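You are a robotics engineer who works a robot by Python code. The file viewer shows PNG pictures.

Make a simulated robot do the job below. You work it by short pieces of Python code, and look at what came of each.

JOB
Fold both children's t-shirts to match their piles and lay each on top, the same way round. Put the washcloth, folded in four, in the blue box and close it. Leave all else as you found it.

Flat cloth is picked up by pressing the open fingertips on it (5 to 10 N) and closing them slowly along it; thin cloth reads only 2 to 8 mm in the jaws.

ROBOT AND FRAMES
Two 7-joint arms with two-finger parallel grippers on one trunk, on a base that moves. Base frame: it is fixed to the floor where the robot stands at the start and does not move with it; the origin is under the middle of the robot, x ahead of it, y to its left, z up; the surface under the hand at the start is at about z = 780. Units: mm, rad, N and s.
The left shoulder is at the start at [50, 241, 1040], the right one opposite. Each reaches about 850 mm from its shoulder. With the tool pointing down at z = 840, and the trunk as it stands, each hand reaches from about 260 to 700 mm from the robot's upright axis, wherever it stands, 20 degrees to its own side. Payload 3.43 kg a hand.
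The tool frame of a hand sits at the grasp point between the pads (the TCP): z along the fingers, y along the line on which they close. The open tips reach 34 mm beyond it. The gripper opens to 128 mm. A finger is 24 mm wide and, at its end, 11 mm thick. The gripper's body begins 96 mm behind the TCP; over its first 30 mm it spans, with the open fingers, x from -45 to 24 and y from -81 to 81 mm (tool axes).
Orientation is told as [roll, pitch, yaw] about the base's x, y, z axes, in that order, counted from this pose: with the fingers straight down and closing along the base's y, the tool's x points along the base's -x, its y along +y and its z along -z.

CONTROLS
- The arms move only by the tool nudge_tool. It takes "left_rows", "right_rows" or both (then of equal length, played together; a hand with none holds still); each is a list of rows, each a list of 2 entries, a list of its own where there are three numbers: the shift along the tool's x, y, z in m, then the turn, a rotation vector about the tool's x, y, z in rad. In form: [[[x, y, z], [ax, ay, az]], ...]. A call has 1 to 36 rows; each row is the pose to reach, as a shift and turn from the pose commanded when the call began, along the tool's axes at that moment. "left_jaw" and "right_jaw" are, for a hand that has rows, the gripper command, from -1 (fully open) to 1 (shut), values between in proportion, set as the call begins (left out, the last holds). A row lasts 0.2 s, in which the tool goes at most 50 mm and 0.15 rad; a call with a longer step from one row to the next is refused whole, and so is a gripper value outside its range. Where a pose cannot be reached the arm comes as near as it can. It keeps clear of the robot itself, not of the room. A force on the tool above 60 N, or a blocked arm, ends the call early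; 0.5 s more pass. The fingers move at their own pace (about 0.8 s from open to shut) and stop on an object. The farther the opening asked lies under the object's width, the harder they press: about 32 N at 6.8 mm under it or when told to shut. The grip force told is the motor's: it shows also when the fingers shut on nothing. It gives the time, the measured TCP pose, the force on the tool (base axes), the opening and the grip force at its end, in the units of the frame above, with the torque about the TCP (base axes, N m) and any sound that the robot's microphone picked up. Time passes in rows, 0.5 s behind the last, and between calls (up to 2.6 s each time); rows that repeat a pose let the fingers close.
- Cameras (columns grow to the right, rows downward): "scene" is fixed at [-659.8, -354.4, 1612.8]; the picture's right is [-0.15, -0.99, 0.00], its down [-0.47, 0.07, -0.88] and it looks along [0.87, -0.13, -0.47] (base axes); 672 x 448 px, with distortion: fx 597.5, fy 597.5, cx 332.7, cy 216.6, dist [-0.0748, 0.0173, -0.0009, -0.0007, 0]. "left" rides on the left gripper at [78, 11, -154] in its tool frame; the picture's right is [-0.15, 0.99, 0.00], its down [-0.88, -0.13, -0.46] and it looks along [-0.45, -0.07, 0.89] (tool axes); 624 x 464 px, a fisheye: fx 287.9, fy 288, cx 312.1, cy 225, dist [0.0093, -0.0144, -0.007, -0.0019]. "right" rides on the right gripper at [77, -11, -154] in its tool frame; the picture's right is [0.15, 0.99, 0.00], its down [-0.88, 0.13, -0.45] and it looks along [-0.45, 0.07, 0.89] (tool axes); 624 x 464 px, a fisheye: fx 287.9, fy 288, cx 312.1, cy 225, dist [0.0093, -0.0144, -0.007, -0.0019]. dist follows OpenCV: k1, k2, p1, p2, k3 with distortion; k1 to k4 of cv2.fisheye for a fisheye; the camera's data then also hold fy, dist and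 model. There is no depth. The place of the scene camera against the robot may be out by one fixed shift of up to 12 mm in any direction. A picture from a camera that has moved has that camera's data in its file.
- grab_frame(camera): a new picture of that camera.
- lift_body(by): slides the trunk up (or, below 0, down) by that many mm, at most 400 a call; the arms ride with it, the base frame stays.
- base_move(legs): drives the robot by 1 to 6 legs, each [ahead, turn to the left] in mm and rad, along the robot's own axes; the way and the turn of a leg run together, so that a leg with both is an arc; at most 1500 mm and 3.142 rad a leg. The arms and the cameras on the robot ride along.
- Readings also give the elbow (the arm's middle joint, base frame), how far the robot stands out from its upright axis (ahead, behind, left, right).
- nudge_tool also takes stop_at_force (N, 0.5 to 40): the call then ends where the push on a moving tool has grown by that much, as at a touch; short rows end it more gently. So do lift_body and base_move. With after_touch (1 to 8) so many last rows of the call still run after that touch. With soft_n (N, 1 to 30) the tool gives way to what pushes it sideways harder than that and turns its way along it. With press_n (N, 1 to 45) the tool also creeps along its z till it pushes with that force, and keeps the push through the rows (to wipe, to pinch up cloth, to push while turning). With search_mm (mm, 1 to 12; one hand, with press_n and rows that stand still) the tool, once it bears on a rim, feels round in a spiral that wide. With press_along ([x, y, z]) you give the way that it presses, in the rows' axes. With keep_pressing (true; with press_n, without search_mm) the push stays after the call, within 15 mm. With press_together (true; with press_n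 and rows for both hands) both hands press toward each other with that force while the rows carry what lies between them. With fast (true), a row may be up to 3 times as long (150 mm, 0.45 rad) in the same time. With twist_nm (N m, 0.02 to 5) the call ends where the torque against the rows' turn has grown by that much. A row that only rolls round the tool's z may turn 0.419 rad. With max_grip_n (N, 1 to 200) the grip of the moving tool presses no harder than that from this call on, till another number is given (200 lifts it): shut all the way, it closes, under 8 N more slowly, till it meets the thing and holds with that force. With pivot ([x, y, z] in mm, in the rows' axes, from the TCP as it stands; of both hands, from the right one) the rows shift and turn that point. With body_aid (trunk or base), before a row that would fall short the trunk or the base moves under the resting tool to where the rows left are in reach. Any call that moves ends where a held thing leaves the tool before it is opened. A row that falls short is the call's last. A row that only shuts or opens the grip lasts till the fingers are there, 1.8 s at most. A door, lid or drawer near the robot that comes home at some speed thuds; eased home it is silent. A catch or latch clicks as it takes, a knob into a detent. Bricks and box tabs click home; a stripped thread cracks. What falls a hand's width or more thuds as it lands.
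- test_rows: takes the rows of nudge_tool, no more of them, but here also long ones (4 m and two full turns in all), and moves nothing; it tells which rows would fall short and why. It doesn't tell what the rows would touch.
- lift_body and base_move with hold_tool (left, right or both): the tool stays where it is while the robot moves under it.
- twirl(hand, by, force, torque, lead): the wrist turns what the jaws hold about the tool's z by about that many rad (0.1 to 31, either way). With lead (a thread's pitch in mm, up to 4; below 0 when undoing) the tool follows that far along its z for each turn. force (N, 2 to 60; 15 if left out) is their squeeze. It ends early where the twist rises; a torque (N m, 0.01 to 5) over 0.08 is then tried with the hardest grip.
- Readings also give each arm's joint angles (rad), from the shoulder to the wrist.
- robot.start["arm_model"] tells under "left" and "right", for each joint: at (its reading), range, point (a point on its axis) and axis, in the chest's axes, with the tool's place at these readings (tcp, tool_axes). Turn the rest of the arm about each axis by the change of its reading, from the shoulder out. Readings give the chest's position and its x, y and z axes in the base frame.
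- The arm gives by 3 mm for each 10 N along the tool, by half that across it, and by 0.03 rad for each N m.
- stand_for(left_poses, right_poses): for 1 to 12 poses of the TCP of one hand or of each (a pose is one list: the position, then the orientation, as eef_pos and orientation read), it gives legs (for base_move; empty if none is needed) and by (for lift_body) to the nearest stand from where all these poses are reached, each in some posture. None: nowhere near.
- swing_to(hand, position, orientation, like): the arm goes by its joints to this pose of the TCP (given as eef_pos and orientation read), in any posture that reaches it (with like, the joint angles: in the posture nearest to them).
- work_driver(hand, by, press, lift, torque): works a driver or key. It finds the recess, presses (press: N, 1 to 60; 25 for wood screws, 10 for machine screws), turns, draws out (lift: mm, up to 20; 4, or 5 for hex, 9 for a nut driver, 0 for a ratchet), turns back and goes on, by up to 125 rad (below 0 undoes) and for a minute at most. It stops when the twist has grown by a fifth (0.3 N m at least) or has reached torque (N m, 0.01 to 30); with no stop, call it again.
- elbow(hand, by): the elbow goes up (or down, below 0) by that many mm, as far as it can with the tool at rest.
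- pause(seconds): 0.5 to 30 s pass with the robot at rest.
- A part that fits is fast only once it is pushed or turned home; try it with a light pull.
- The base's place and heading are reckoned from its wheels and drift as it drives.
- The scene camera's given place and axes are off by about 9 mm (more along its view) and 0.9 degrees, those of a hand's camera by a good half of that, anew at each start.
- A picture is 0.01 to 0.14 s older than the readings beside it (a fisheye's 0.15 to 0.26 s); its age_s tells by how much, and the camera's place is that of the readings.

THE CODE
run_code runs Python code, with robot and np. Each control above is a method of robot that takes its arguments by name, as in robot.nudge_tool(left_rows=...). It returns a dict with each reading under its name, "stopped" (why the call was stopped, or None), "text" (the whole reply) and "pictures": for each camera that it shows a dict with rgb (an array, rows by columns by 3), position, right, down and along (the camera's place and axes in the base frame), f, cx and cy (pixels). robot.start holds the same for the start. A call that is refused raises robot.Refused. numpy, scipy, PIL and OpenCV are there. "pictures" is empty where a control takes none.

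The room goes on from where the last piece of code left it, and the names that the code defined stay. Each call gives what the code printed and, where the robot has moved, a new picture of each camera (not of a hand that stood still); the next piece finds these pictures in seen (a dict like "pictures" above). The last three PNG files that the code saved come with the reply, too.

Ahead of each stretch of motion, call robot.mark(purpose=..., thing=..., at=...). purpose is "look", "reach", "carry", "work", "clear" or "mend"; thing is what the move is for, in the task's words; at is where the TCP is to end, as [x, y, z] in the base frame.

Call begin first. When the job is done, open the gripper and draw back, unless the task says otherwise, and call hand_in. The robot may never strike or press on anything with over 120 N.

Request:
begin()

```text
The code runs in /workdir/runs/start0.
time_s: 0.0
left_eef_pos: [440.4, -5.7, 1031.3]
left_orientation: [0.0, 0.003, 0.002]
left_contact_force: [0.0, 0.0, 0.0]
left_moment: [0.0, 0.0, 0.0]
left_grip_width: 127.9
left_grasp_force: 0.1
left_joint angles: [2.196, 0.115, -1.717, 1.267, 2.185, -1.696, 1.147]
left_elbow: [303.0, 257.0, 1219.0]
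right_eef_pos: [413.7, -477.0, 959.8]
right_orientation: [-0.003, 0.002, 0.002]
right_contact_force: [0.0, 0.0, 0.0]
right_moment: [0.0, 0.0, 0.0]
right_grip_width: 127.9
right_grasp_force: 0.0
right_joint angles: [-0.318, 2.068, 0.379, 1.566, 2.039, -1.595, 0.171]
right_elbow: [116.0, -510.0, 1181.0]
trunk travel left (down, up): [-211.0, 190.0]
robot x, y, heading: [1.3, 1.4, -0.001]
stands out: [490.0, 280.0, 320.0, 580.0]
chest position: [-0.0, -0.0, 1039.6]
chest axes: [[1.0, 0.0, 0.0], [0.0, 1.0, 0.0], [0.0, 0.0, 1.0]]
at 0 s; pictures: scene, right, left
```

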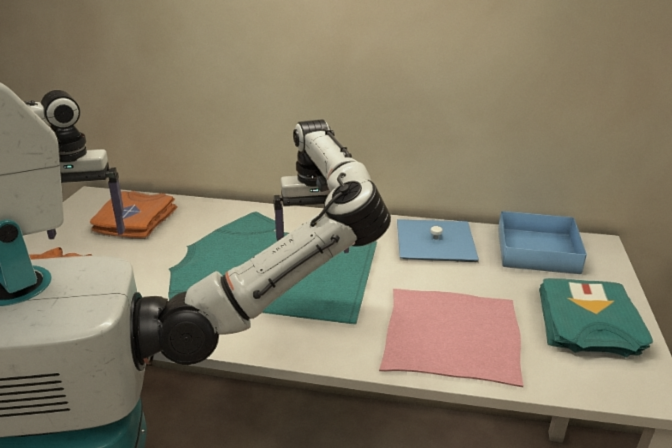

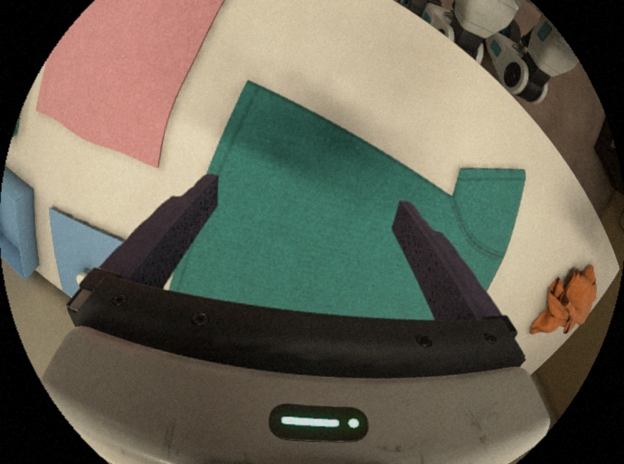

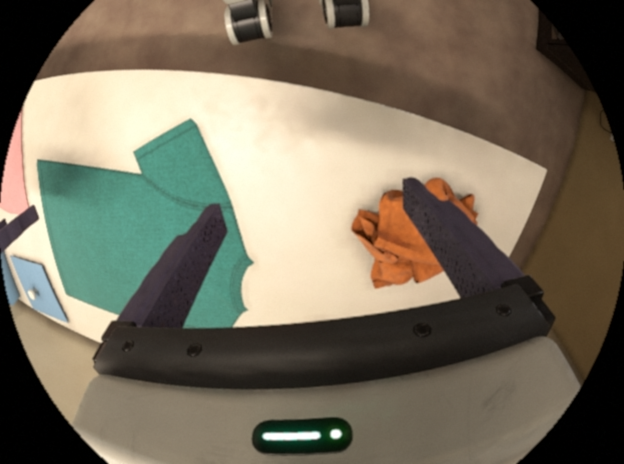

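```python
import numpy as np, cv2, json
from PIL import Image
s=robot.start
print(s.keys())
for k,v in s['pictures'].items():
    print(k,{a:(b if a!='rgb' else b.shape) for a,b in v.items()})
print(s['arm_model'])
print(s['text'])
for k,v in s['pictures'].items():
    Image.fromarray(v['rgb']).resize((v['rgb'].shape[1]*2,v['rgb'].shape[0]*2),Image.LANCZOS).save(f'{k}0.png')
```

```text
dict_keys(['stopped', 'text', 'time_s', 'left_eef_pos', 'left_orientation', 'left_contact_force', 'left_moment', 'left_grip_width', 'left_grasp_force', 'left_joint angles', 'left_elbow', 'right_eef_pos', 'right_orientation', 'right_contact_force', 'right_moment', 'right_grip_width', 'right_grasp_force', 'right_joint angles', 'right_elbow', 'trunk travel left (down, up)', 'robot x, y, heading', 'stands out', 'chest position', 'chest axes', 'pictures', 'arm_model'])
scene {'position': array([-659.8, -354.4, 1612.8]), 'right': array([-0.1453, -0.9894,  0.    ]), 'down': array([-0.4659,  0.0684, -0.8822]), 'along': array([ 0.8728, -0.1282, -0.4709]), 'f': 597.5, 'cx': 332.7, 'cy': 216.6, 'fy': 597.5, 'dist': array([-0.0748,  0.0173, -0.0009, -0.0007,  0.    ]), 'model': 'radial', 'age_s': 0.105, 'rgb': (448, 672, 3)}
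right {'position': array([ 336.3, -487.2, 1114.3]), 'right': array([-0.1466,  0.9892, -0.0039]), 'down': array([0.8819, 0.1325, 0.4525]), 'along': array([ 0.4482,  0.0629, -0.8917]), 'f': 287.9, 'cx': 312.1, 'cy': 225.0, 'fy': 288.0, 'dist': array([ 0.0093, -0.0144, -0.007 , -0.0019]), 'model': 'fisheye', 'age_s': 0.184, 'rgb': (464, 624, 3)}
left {'position': array([ 363.1,    5.5, 1184.9]), 'right': array([ 1.454e-01,  9.894e-01, -4.000e-04]), 'down': array([ 0.8821, -0.1293,  0.453 ]), 'along': array([ 0.4481, -0.0663, -0.8915]), 'f': 287.9, 'cx': 312.1, 'cy': 225.0, 'fy': 288.0, 'dist': array([ 0.0093, -0.0144, -0.007 , -0.0019]), 'model': 'fisheye', 'age_s': 0.181, 'rgb': (464, 624, 3)}
{'left': {'at': [2.19493, 0.11519, -1.71688, 1.26641, 2.18445, -1.69698, 1.14616], 'range': [[-1.15192, 2.96706], [-0.40143, 2.56563], [-2.56563, 2.56563], [0.03491, 2.51327], [-2.86234, 2.86234], [-2.00713, 2.00713], [-3.00197, 3.00197]], 'point': [[50.0, 176.7, 0.0], [50.0, 241.1, 0.0], [125.0, 251.8, 54.0], [303.4, 257.1, 178.9], [357.2, 178.5, 202.3], [441.0, -5.7, 227.7], [440.8, -5.7, 172.7]], 'axis': [[0.0, -1.0, 0.0], [-0.5844, 0.0, 0.8114], [-0.8061, -0.115, -0.5806], [0.5646, 0.1447, -0.8126], [-0.4108, 0.9032, -0.1247], [-0.9104, -0.4138, 0.0024], [0.0027, 0.0, 1.0]], 'slides': [False, False, False, False, False, False, False], 'tcp': [440.4, -5.7, -8.3], 'tool_axes': [[-1.0, -0.002, 0.0027], [-0.002, 1.0, 0.0001], [-0.0027, 0.0, -1.0]]}, 'right': {'at': [-0.31765, 2.06874, 0.37856, 1.56573, 2.03802, -1.59453, 0.17139], 'range': [[-1.15192, 2.96706], [-0.40143, 2.56563], [-2.56563, 2.56563], [0.03491, 2.51327], [-2.86234, 2.86234], [-2.00713, 2.00713], [-3.00197, 3.00197]], 'point': [[50.0, -176.8, 0.0], [50.0, -241.2, 0.0], [63.9, -322.9, 42.2], [115.9, -510.0, 141.0], [213.4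, -511.1, 152.0], [414.3, -476.0, 156.2], [414.1, -476.2, 101.2]], 'axis': [[0.0, -1.0, 0.0], [-0.95, 0.0, 0.3124], [0.1492, -0.8786, 0.4537], [-0.096, 0.4438, 0.891], [0.9849, 0.172, 0.0205], [0.1719, -0.9851, 0.0037], [-0.0025, -0.0042, -1.0]], 'slides': [False, False, False, False, False, False, False], 'tcp': [413.7, -477.0, -79.8], 'tool_axes': [[-1.0, -0.0014, 0.0025], [-0.0014, 1.0, -0.0042], [-0.0025, -0.0042, -1.0]]}}
time_s: 0.0
left_eef_pos: [440.4, -5.7, 1031.3]
left_orientation: [0.0, 0.003, 0.002]
left_contact_force: [0.0, 0.0, 0.0]
left_moment: [0.0, 0.0, 0.0]
left_grip_width: 127.9
left_grasp_force: 0.1
left_joint angles: [2.196, 0.115, -1.717, 1.267, 2.185, -1.696, 1.147]
left_elbow: [303.0, 257.0, 1219.0]
right_eef_pos: [413.7, -477.0, 959.8]
right_orientation: [-0.003, 0.002, 0.002]
right_contact_force: [0.0, 0.0, 0.0]
right_moment: [0.0, 0.0, 0.0]
right_grip_width: 127.9
right_grasp_force: 0.0
right_joint angles: [-0.318, 2.068, 0.379, 1.566, 2.039, -1.595, 0.171]
right_elbow: [116.0, -510.0, 1181.0]
trunk travel left (down, up): [-211.0, 190.0]
robot x, y, heading: [1.3, 1.4, -0.001]
stands out: [490.0, 280.0, 320.0, 580.0]
chest position: [-0.0, -0.0, 1039.6]
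chest axes: [[1.0, 0.0, 0.0], [0.0, 1.0, 0.0], [0.0, 0.0, 1.0]]
at 0 s; pictures: scene0.png, right0.png, left0.png
```

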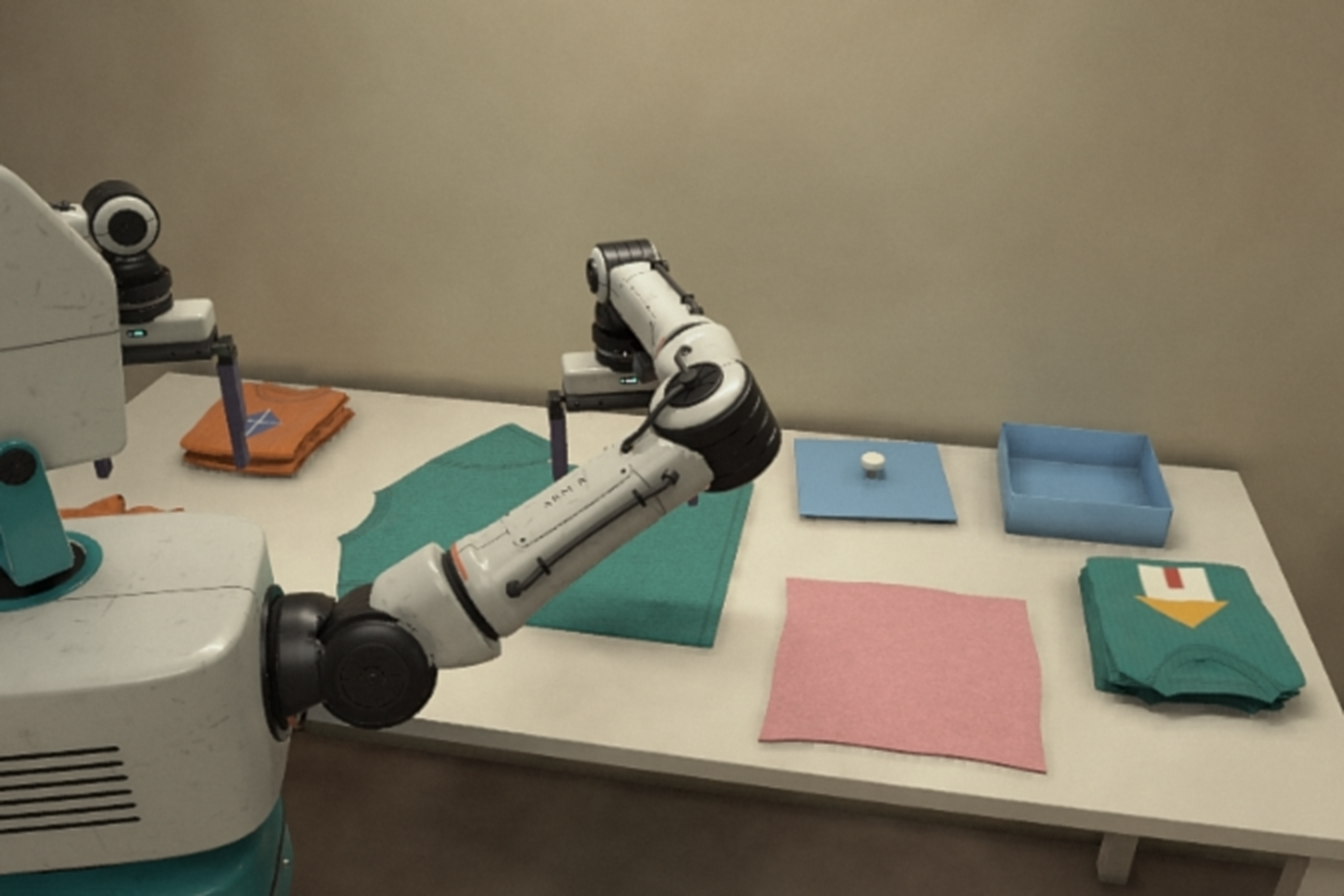

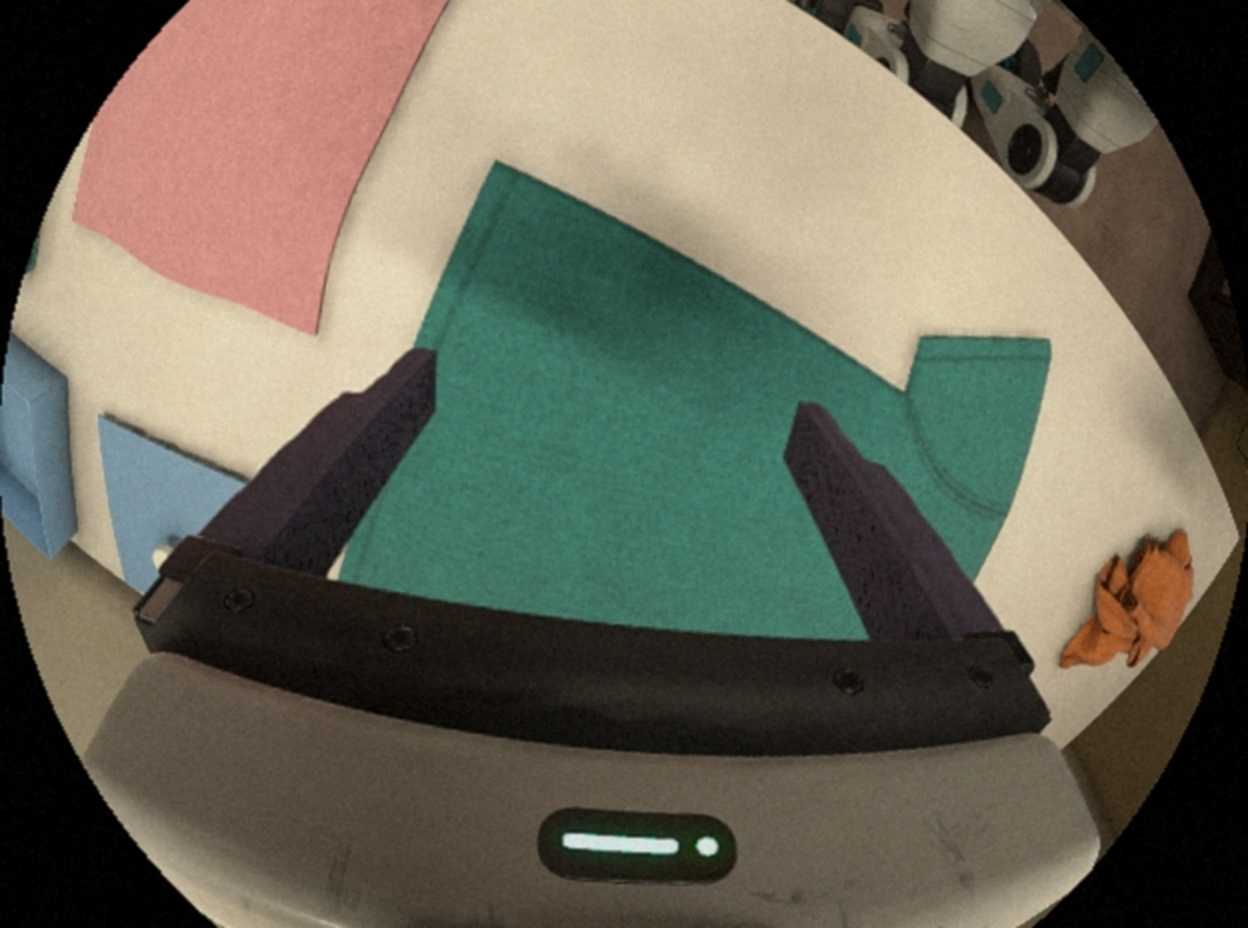

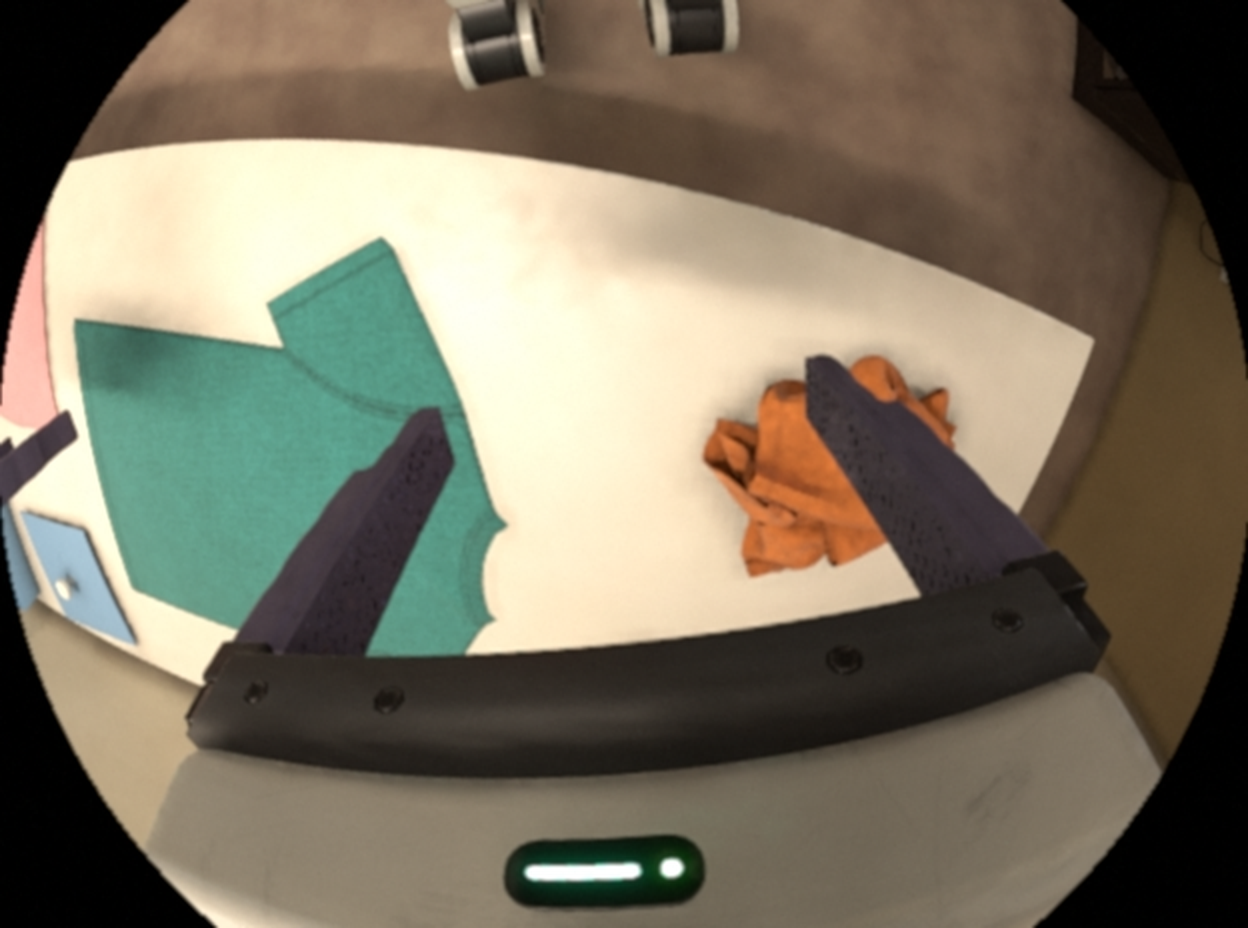

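```python
from scipy.spatial.transform import Rotation as Rot
from PIL import ImageDraw
ZT=780.
def proj(c,P):
    P=np.asarray(P,float); d=P-c['position']
    x=d@c['right']; y=d@c['down']; z=d@c['along']
    k=c['dist']
    if c['model']=='fisheye':
        r=np.hypot(x,y)+1e-9; th=np.arctan2(r,z)
        td=th*(1+k[0]*th**2+k[1]*th**4+k[2]*th**6+k[3]*th**8)
        u=c['f']*td*x/r+c['cx']; v=c['fy']*td*y/r+c['cy']
        bad=th>1.25
    else:
        zz=np.maximum(z,1e-3); a=x/zz;b=y/zz;r2=a*a+b*b
        s=1+k[0]*r2+k[1]*r2**2+k[4]*r2**3
        u=c['f']*(a*s+2*k[2]*a*b+k[3]*(r2+2*a*a))+c['cx']; v=c['fy']*(b*s+k[2]*(r2+2*b*b)+2*k[3]*a*b)+c['cy']
        bad=(z<1)|(r2>1)
    u=np.where(bad,-1e3,u); v=np.where(bad,-1e3,v)
    return np.stack([u,v],-1)
def ray(c,uv):
    K=np.array([[c['f'],0,c['cx']],[0,c['fy'],c['cy']],[0,0,1.]])
    p=np.array(uv,float).reshape(-1,1,2)
    if c['model']=='fisheye': n=cv2.fisheye.undistortPoints(p,K,np.array(c['dist'],float)).reshape(-1,2)
    else: n=cv2.undistortPoints(p,K,np.array(c['dist'],float)).reshape(-1,2)
    d=n[:,:1]*c['right']+n[:,1:]*c['down']+c['along']
    return d/np.linalg.norm(d,axis=1,keepdims=True)
def onz(c,uv,z=None):
    z=ZT if z is None else z
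    d=ray(c,uv); t=(z-c['position'][2])/d[:,2]
    return c['position']+d*t[:,None]
def tri(cs,uvs):
    A=np.zeros((3,3));b=np.zeros(3);L=[]
    for c,uv in zip(cs,uvs):
        d=ray(c,uv)[0];M=np.eye(3)-np.outer(d,d);A+=M;b+=M@c['position'];L.append((M,c['position']))
    p=np.linalg.solve(A,b)
    return p,[float(np.linalg.norm(M@(p-o))) for M,o in L]
def ortho(c,xr=(100,900),yr=(-1400,500),z=None,sc=0.7,name=None,grid=100):
    z=ZT if z is None else z
    H=int((xr[1]-xr[0])*sc);W=int((yr[1]-yr[0])*sc)
    X=xr[1]-np.arange(H)/sc; Y=yr[1]-np.arange(W)/sc
    XX,YY=np.meshgrid(X,Y,indexing='ij')
    uv=proj(c,np.stack([XX,YY,np.full_like(XX,z)],-1)).astype(np.float32)
    im=cv2.remap(c['rgb'],uv[...,0],uv[...,1],cv2.INTER_CUBIC)
    I=Image.fromarray(im)
    if grid:
        D=ImageDraw.Draw(I,'RGBA')
        for x in range(int(np.ceil(xr[0]/grid))*grid,int(xr[1])+1,grid):
            r=(xr[1]-x)*sc; D.line([(0,r),(W,r)],fill=(0,0,255,60)); D.text((2,r),str(x),fill=(255,255,0,255),stroke_width=1,stroke_fill=(0,0,0,255))
        for y in range(int(np.ceil(yr[0]/grid))*grid,int(yr[1])+1,grid):
            r=(yr[1]-y)*sc; D.line([(r,0),(r,H)],fill=(0,0,255,60)); D.text((r+2,2),str(y),fill=(255,255,0,255),stroke_width=1,stroke_fill=(0,0,0,255))
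    if name: I.save(name)
    return I
P0=robot.start['pictures']
for k in P0: ortho(P0[k],name=f'o_{k}.png',xr=(50,1050),yr=(-1400,600))
```

```text
at 0 s; pictures: o_scene.png, o_right.png, o_left.png
```

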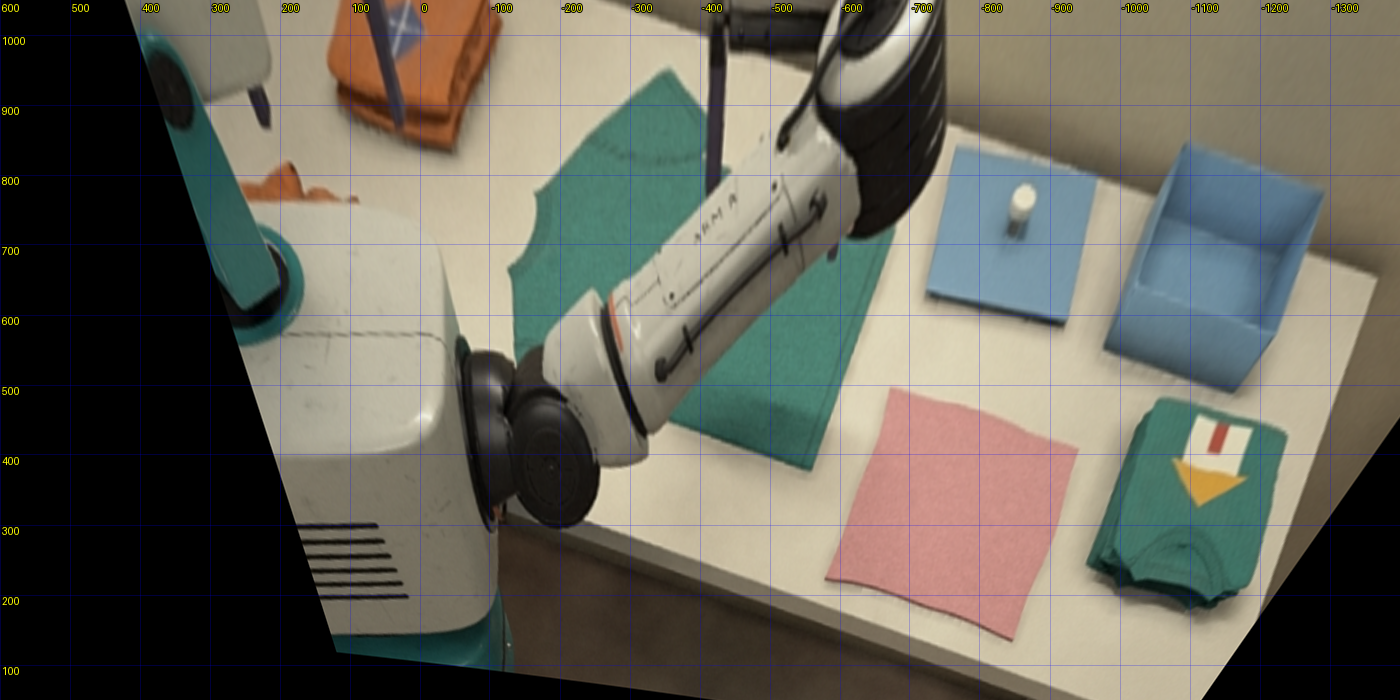

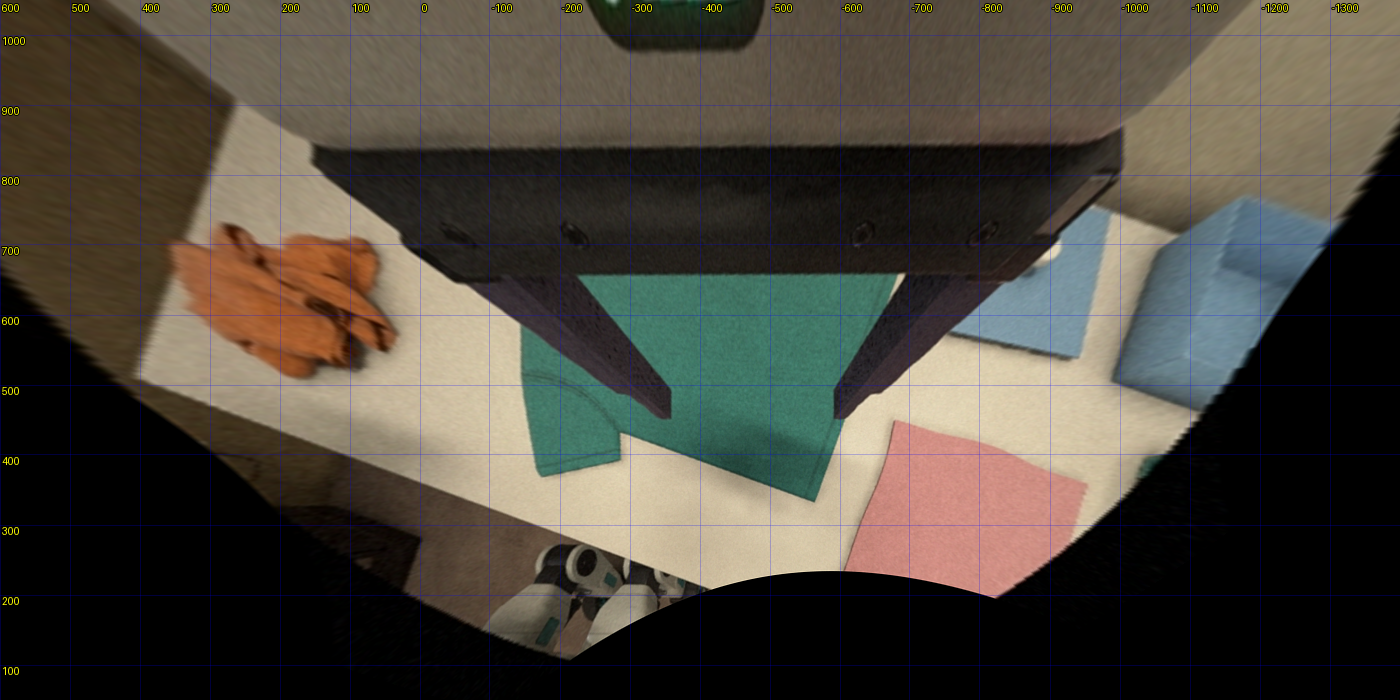

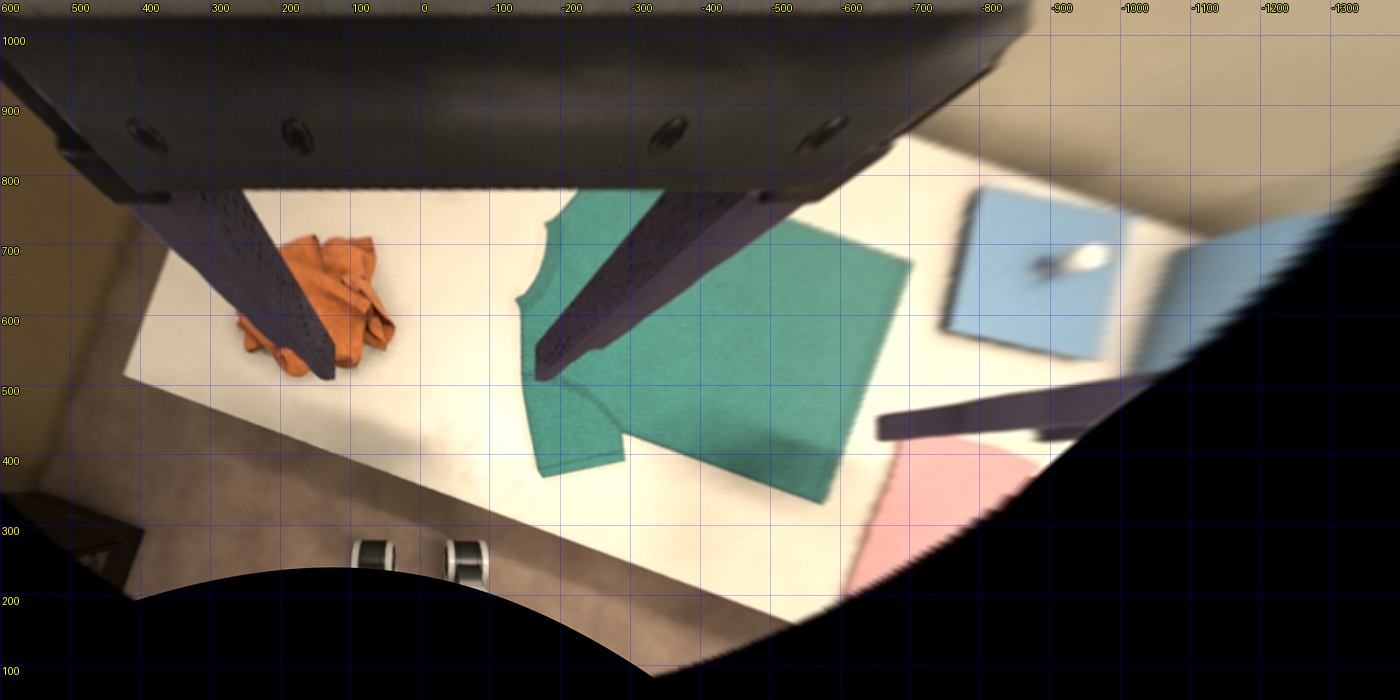

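```python
def snap(cam,n=4):
    ims=[]
    for i in range(n):
        r=robot.grab_frame(camera=cam); c=r['pictures'][cam]; ims.append(c['rgb'].astype(float))
    c=dict(c); c['rgb']=np.clip(np.mean(ims,0),0,255).astype(np.uint8); return c
def crop(c,box,s=4,name=None,ticks=20):
    x0,y0,x1,y1=box
    I=Image.fromarray(c['rgb'][y0:y1,x0:x1]).resize(((x1-x0)*s,(y1-y0)*s),Image.BICUBIC)
    if ticks:
        D=ImageDraw.Draw(I,'RGBA')
        for x in range(-(-x0//ticks)*ticks,x1,ticks):
            X=(x-x0+.5)*s; D.line([(X,0),(X,8)],fill=(255,255,0,255)); D.text((X+2,8),str(x),fill=(255,255,0,255),stroke_width=1,stroke_fill=(0,0,0,255))
        for y in range(-(-y0//ticks)*ticks,y1,ticks):
            Y=(y-y0+.5)*s; D.line([(0,Y),(8,Y)],fill=(255,255,0,255)); D.text((10,Y-5),str(y),fill=(255,255,0,255),stroke_width=1,stroke_fill=(0,0,0,255))
    if name: I.save(name)
    return I
S0=snap('scene',8); L0=snap('left',6); R0=snap('right',6)
crop(S0,(370,195,672,400),4,'a.png')
crop(S0,(60,170,220,270),8,'b.png')
crop(L0,(330,150,510,310),6,'c.png')
```

```text
at 0 s; pictures: a.png, b.png, c.png
```

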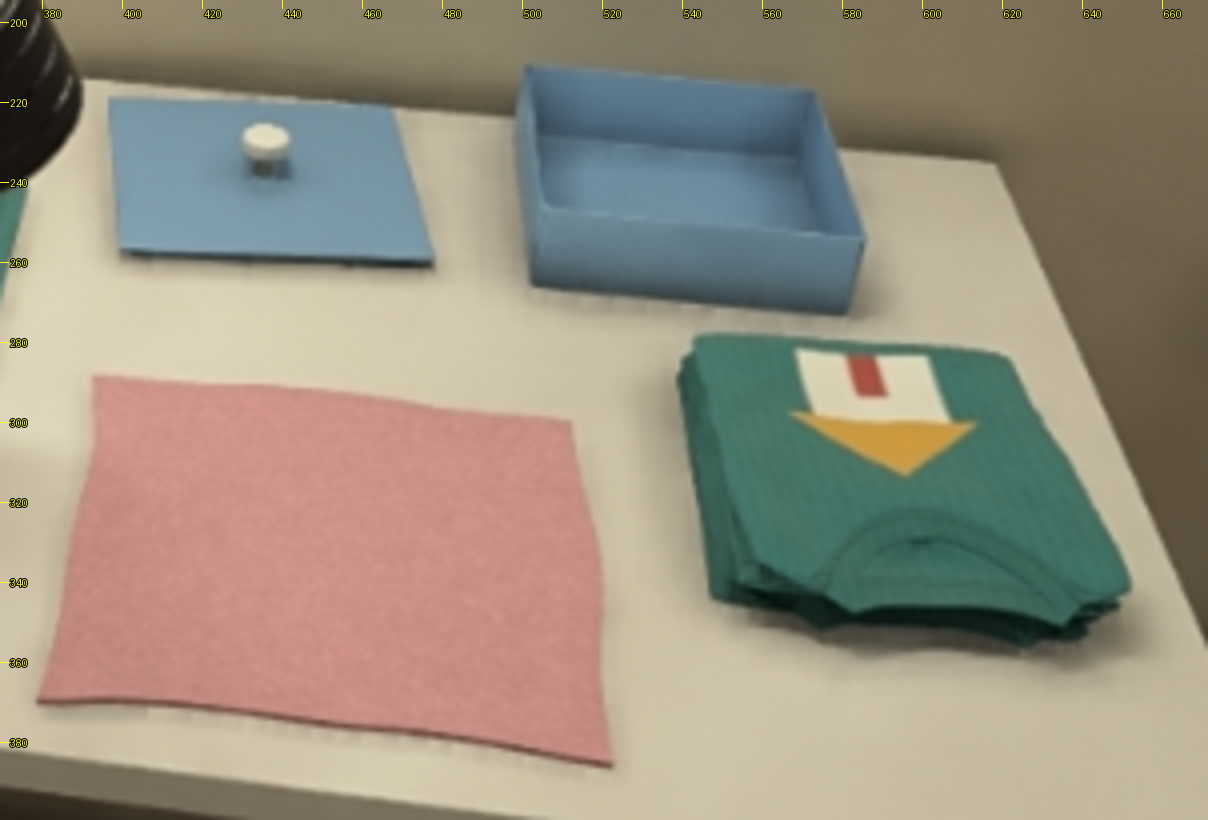

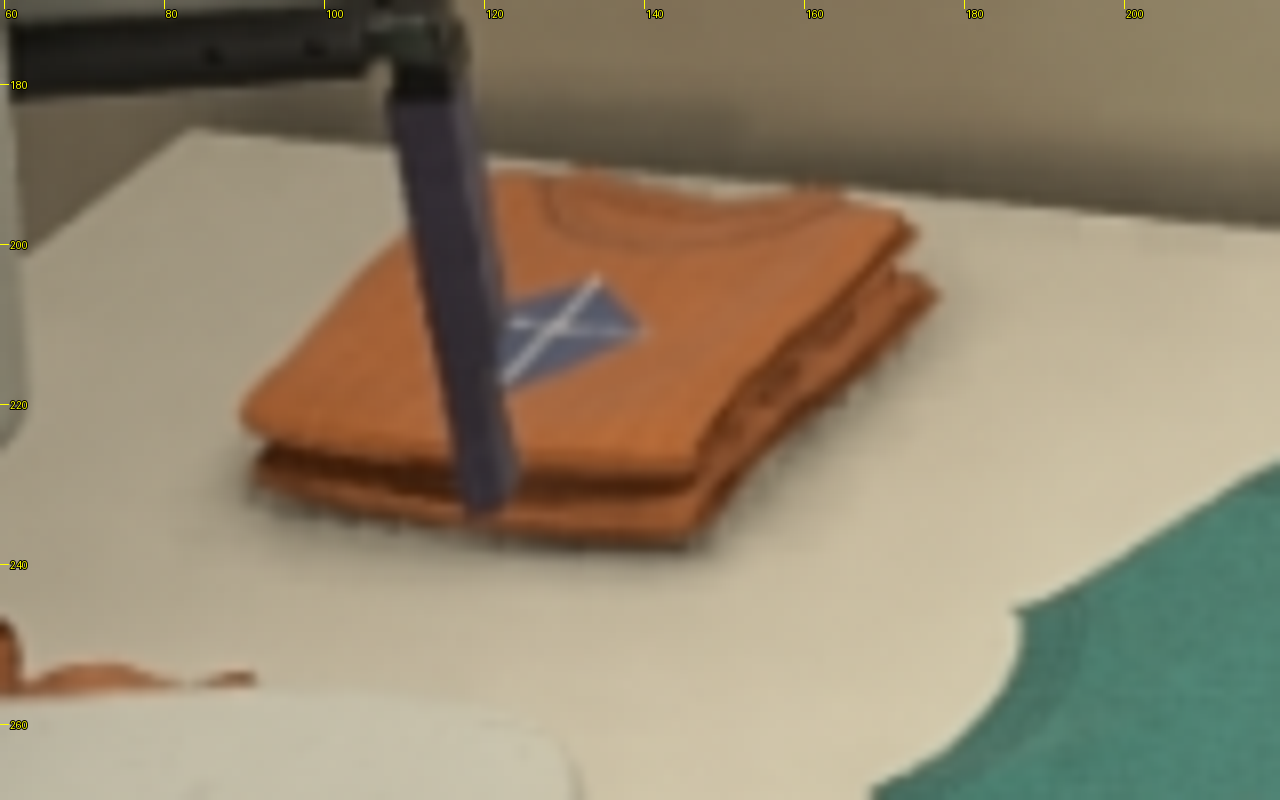

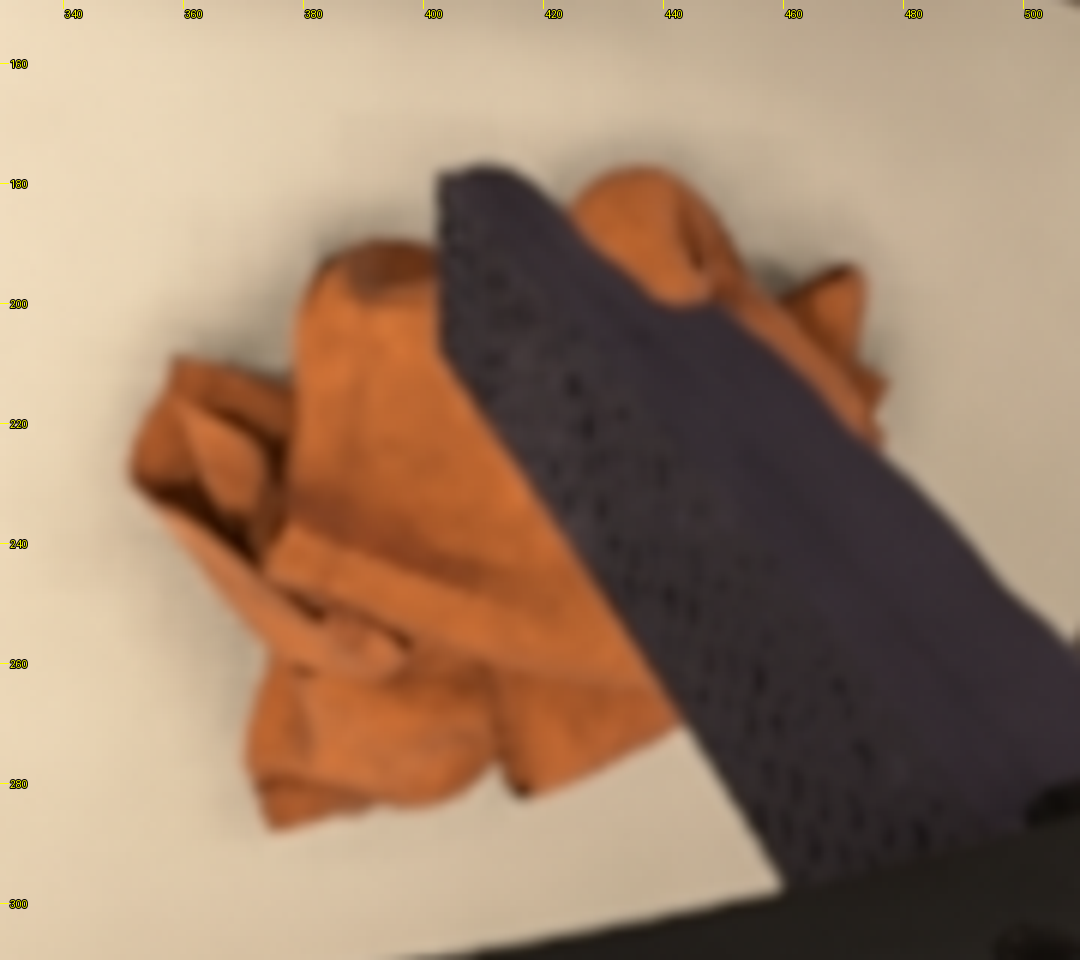

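```python
from scipy.optimize import least_squares
pts=[(onz(R0,[(247.8,80.3)])[0],(356,323.3)),
(onz(R0,[(158.3,166.8)])[0],(393,288.5)),
(onz(R0,[(36.5,109.3)])[0],(512.5,299.7)),
(onz(L0,[(247.3,309.8)])[0],(186,245.5)),
(onz(L0,[(253.8,261.3)])[0],(168.5,268.5)),
(onz(R0,[(38.3,265.3)])[0],(502,265.5)),
(np.array([440.4,-75.2,997.3]),(120,233.2)),
(np.array([440.4,63.8,997.3]),(51.7,238.0)),
(np.array([413.7,-546.5,925.8]),(346,252))]
def adj(c,p):
    c=dict(c);R=Rot.from_rotvec(p[:3]).as_matrix()
    for k in('right','down','along'): c[k]=R@c[k]
    c['position']=c['position']+p[3:6];return c
def res(p):
    c=adj(S0,p)
    return np.concatenate([(proj(c,P)-np.array(uv))/1.2 for P,uv in pts]+[p[:3]/0.015,p[3:]/10])
o=least_squares(res,np.zeros(6),x_scale=[.01]*3+[10]*3); SC=o.x; print(SC, np.round(res(SC),1))
S0c=adj(S0,SC)
# table edge
e=onz(L0,[(546.5,169.7),(300,85),(150,69.5),(40,79)]); print(e)
e2=onz(S0c,[(370,381),(505,399),(660,418),(83,185.5),(219,198),(391,214),(618,235),(671,354)]); print(e2)
print(np.degrees(np.arctan2(*(e[0]-e[3])[:2])),np.degrees(np.arctan2(*(e2[3]-e2[6])[:2])))
```

```text
[-3.18751435e-02 -2.99979147e-02 -3.98585888e-03 -5.67964906e+01
  2.16385409e+01 -3.16366245e+01] [ -1.3   4.7  -0.7   6.8   1.1   8.9   1.7   3.4  -0.4   2.7  -1.6 -20.9
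   1.3  -3.2   1.4  -4.8  -1.9   1.8  -2.1  -2.   -0.3  -5.7   2.2  -3.2]
[[ 515.83462448  423.30673256  780.        ]
 [ 354.41994984   -9.96993841  780.        ]
 [ 275.01417183 -225.4852808   780.        ]
 [ 169.62239393 -508.2113886   780.        ]]
[[  163.65521996  -562.24078598   780.        ]
 [   79.96083581  -809.29913416   780.        ]
 [  -12.16063118 -1083.2248724    780.        ]
 [ 1209.34745142   201.38733886   780.        ]
 [ 1065.18631108  -254.0811555    780.        ]
 [  896.86099065  -781.64204995   780.        ]
 [  689.9190263  -1433.30735395   780.        ]
 [  157.02487331 -1228.7098518    780.        ]]
20.388313952417352 17.62778787086249
at 0 s; pictures: none, as the robot has not moved
```

```python
pts[5]=(onz(R0,[(33.3,189)])[0],(502,265.5))
o=least_squares(res,np.zeros(6),x_scale=[.01]*3+[10]*3,loss='soft_l1'); SC=o.x; print(SC, np.round(res(SC),1))
S0c=adj(S0,SC)
TH=-np.radians(20.3)
RT=Rot.from_euler('z',TH).as_matrix()   # table frame -> base frame
def T2B(p): return np.asarray(p,float)@RT.T
def B2T(p): return np.asarray(p,float)@RT
def camT(c):
    c=dict(c)
    for k in('position','right','down','along'): c[k]=B2T(c[k])
    return c
ST=camT(S0c);LT=camT(L0);RT0=camT(R0)
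print(np.round(onz(ST,[(370,381),(505,399),(660,418),(83,185.5),(219,198),(391,214),(618,235),(671,354)])))
print(np.round(onz(LT,[(546.5,169.7),(300,85),(150,69.5),(40,79)])))
ortho(ST,xr=(250,1150),yr=(-1200,700),name='a.png',sc=.75)
ortho(LT,xr=(250,1150),yr=(-1200,700),name='b.png',sc=.75)
ortho(RT0,xr=(250,1150),yr=(-1200,700),name='c.png',sc=.75)
```

```text
[-3.22011894e-03  1.20964541e-02 -1.94305866e-02 -2.97838598e+01
  1.88293371e+01  1.36062268e+01] [-0.3  0.6 -0.5  0.5  1.   0.4  1.1 -0.1 -0.4  0.7  0.8 -0.6 -0.1 -0.3
  0.  -0.1 -2.4 -1.5 -0.2  0.8 -1.3 -3.   1.9  1.4]
[[  339.  -467.   780.]
 [  338.  -728.   780.]
 [  338. -1014.   780.]
 [ 1032.   575.   780.]
 [ 1034.   103.   780.]
 [ 1036.  -435.   780.]
 [ 1038. -1086.   780.]
 [  530. -1088.   780.]]
[[ 337.  576.  780.]
 [ 336.  114.  780.]
 [ 336. -116.  780.]
 [ 335. -418.  780.]]
at 0 s; pictures: a.png, b.png, c.png
```

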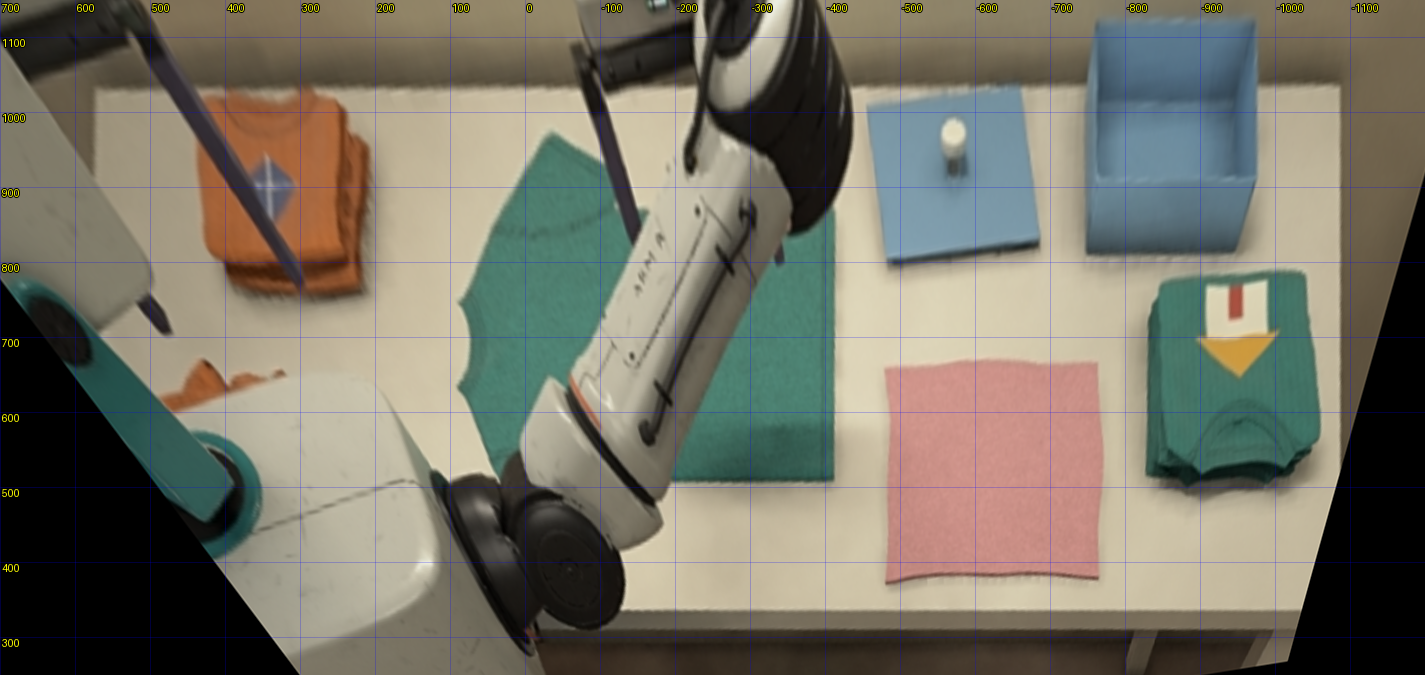

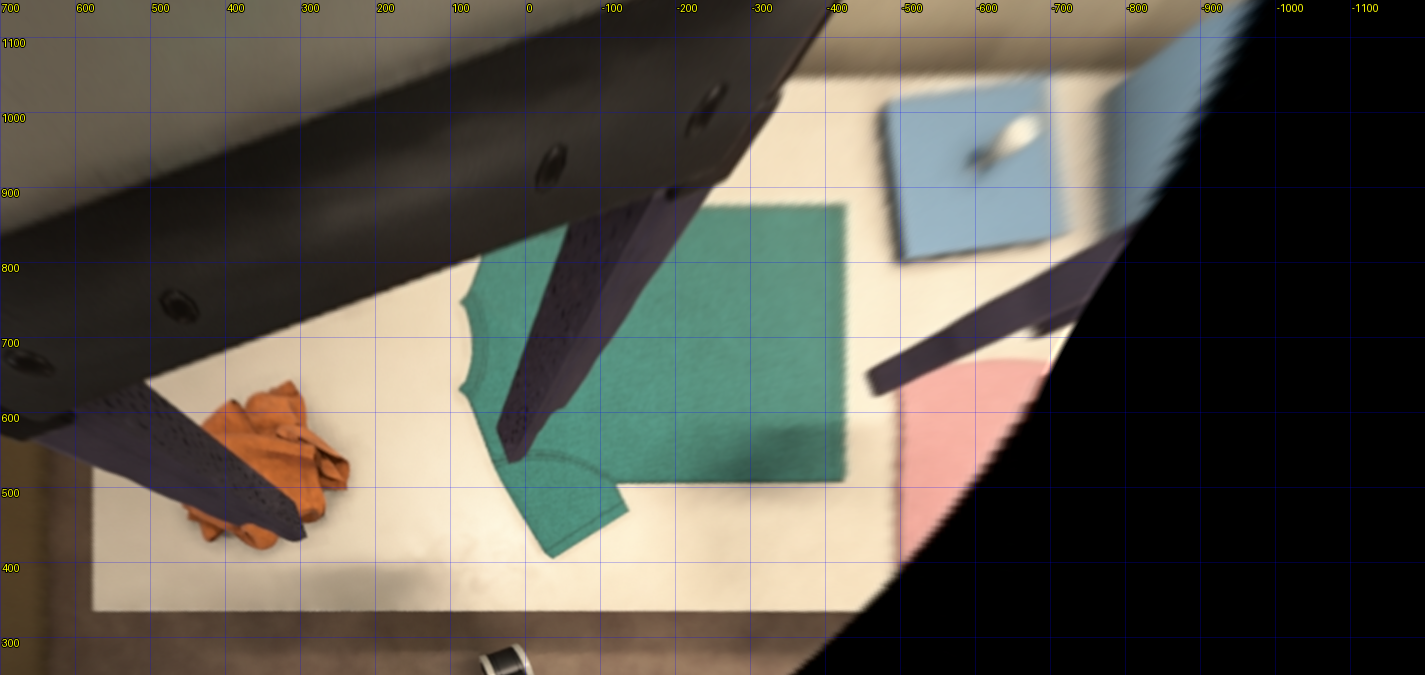

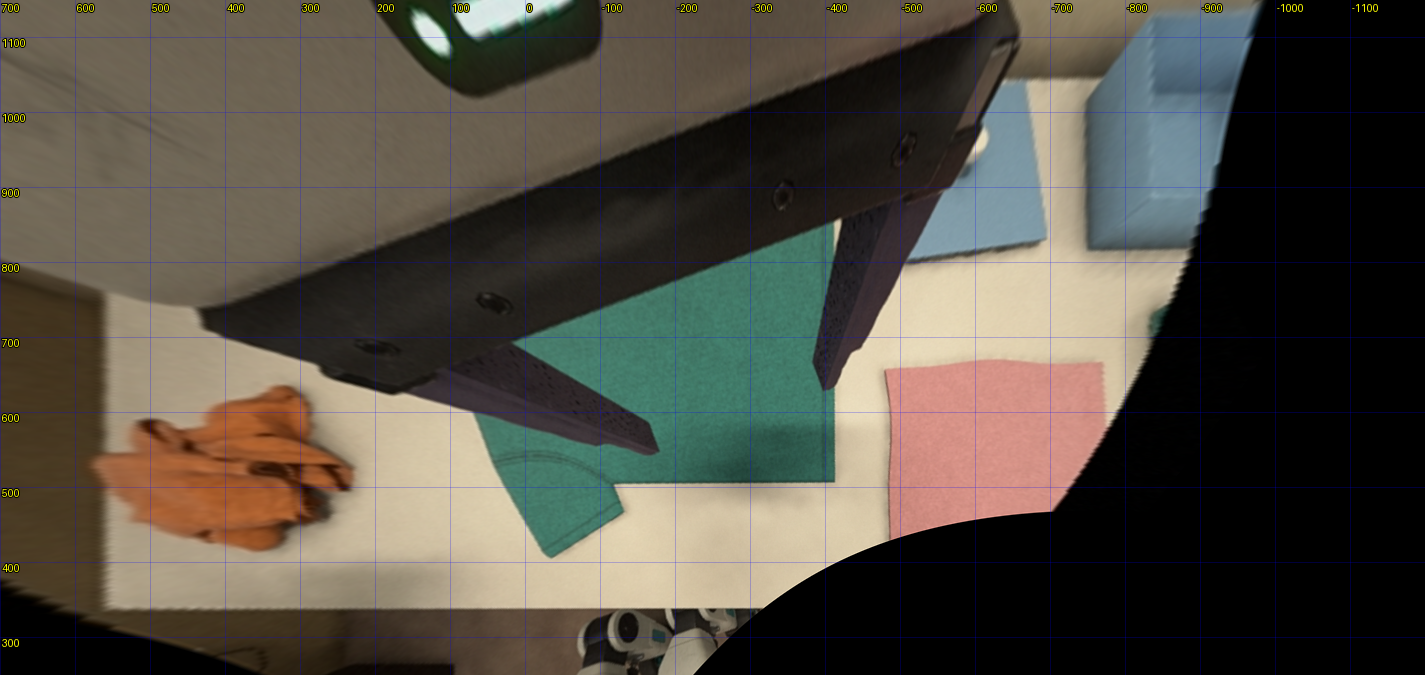

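```python
np.set_printoptions(suppress=True,precision=1,linewidth=160)
for z in (805,815,825):
    print(z,'green',onz(ST,[(543,279),(622,283),(652,341),(558,335),(584,347),(637,349.5),(595,313),(568,282),(601,283.5)],z)[:,:2].tolist().__repr__()[:0],np.round(onz(ST,[(543,279),(622,283),(652,341),(558,335),(584,347),(637,349.5),(595,313)],z)[:,:2]).tolist())
    print(z,'orange',np.round(onz(ST,[(89.5,221),(146.5,227.5),(172,196),(121,191.5),(132,190),(163,192.5)],z)[:,:2]).tolist())
print('green bottom',onz(ST,[(547,344.5),(539,289),(627,356)],783))
print('orange bottom',onz(ST,[(91,230),(146,237.5),(177,206.5)],783))
print('box bottom',onz(ST,[(502,265.5),(581,272.5),(503,228.5),(570,234)],782))
for z in (840,850,860): print('box top',z,np.round(onz(ST,[(505,246.5),(585.5,253.5),(501,211),(573,217.5)],z)[:,:2]).tolist())
print('lid',onz(ST,[(399.5,256.5),(478,259.5),(397,219.5),(467.5,221.5)],792))
print('cloth',onz(ST,[(379,370),(522.5,386),(512.5,299.7),(393,288.5)],781))
crop(S0,(0,200,220,448),4,'a.png')
crop(R0,(380,0,624,140),5,'b.png')
print(robot.stand_for(left_poses=[[*T2B([950,-20,814]),0,0,TH]],right_poses=[[*T2B([860,-390,814]),0,0,TH]]))
```

```text
805 green  [[732.0, -837.0], [750.0, -1028.0], [535.0, -1043.0], [521.0, -845.0], [490.0, -894.0], [501.0, -1004.0], [615.0, -939.0]]
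805 orange [[779.0, 395.0], [777.0, 218.0], [973.0, 229.0], [970.0, 400.0], [987.0, 371.0], [990.0, 267.0]]
815 green  [[716.0, -834.0], [734.0, -1022.0], [523.0, -1037.0], [508.0, -842.0], [478.0, -890.0], [489.0, -999.0], [601.0, -934.0]]
815 orange [[763.0, 384.0], [761.0, 209.0], [954.0, 220.0], [952.0, 388.0], [968.0, 359.0], [971.0, 257.0]]
825 green  [[701.0, -830.0], [719.0, -1016.0], [510.0, -1031.0], [495.0, -838.0], [466.0, -886.0], [476.0, -993.0], [587.0, -930.0]]
825 orange [[747.0, 372.0], [745.0, 199.0], [936.0, 210.0], [934.0, 376.0], [950.0, 348.0], [953.0, 247.0]]
green bottom [[ 512.  -825.4  783. ]
 [ 719.4 -830.1  783. ]
 [ 503.9 -989.8  783. ]]
orange bottom [[767.1 388.3 783. ]
 [760.2 214.7 783. ]
 [949.8 205.8 783. ]]
box bottom [[ 810.5 -746.4  782. ]
 [ 815.4 -945.7  782. ]
 [1008.5 -760.1  782. ]
 [1013.6 -947.8  782. ]]
box top 840 [[810.0, -746.0], [814.0, -945.0], [1003.0, -746.0], [1004.0, -943.0]]
box top 850 [[792.0, -743.0], [797.0, -940.0], [984.0, -744.0], [985.0, -938.0]]
box top 860 [[775.0, -741.0], [780.0, -935.0], [964.0, -741.0], [965.0, -934.0]]
lid [[ 787.  -482.7  792. ]
 [ 811.7 -684.   792. ]
 [ 983.8 -457.4  792. ]
 [1011.8 -658.4  792. ]]
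cloth [[ 371.7 -480.7  781. ]
 [ 378.4 -763.8  781. ]
 [ 665.7 -763.3  781. ]
 [ 657.6 -479.6  781. ]]
{'stopped': None, 'text': 'legs: None\nby: None', 'legs': None, 'by': None, 'pictures': {}}
at 0 s; pictures: scene, a.png, b.png
```

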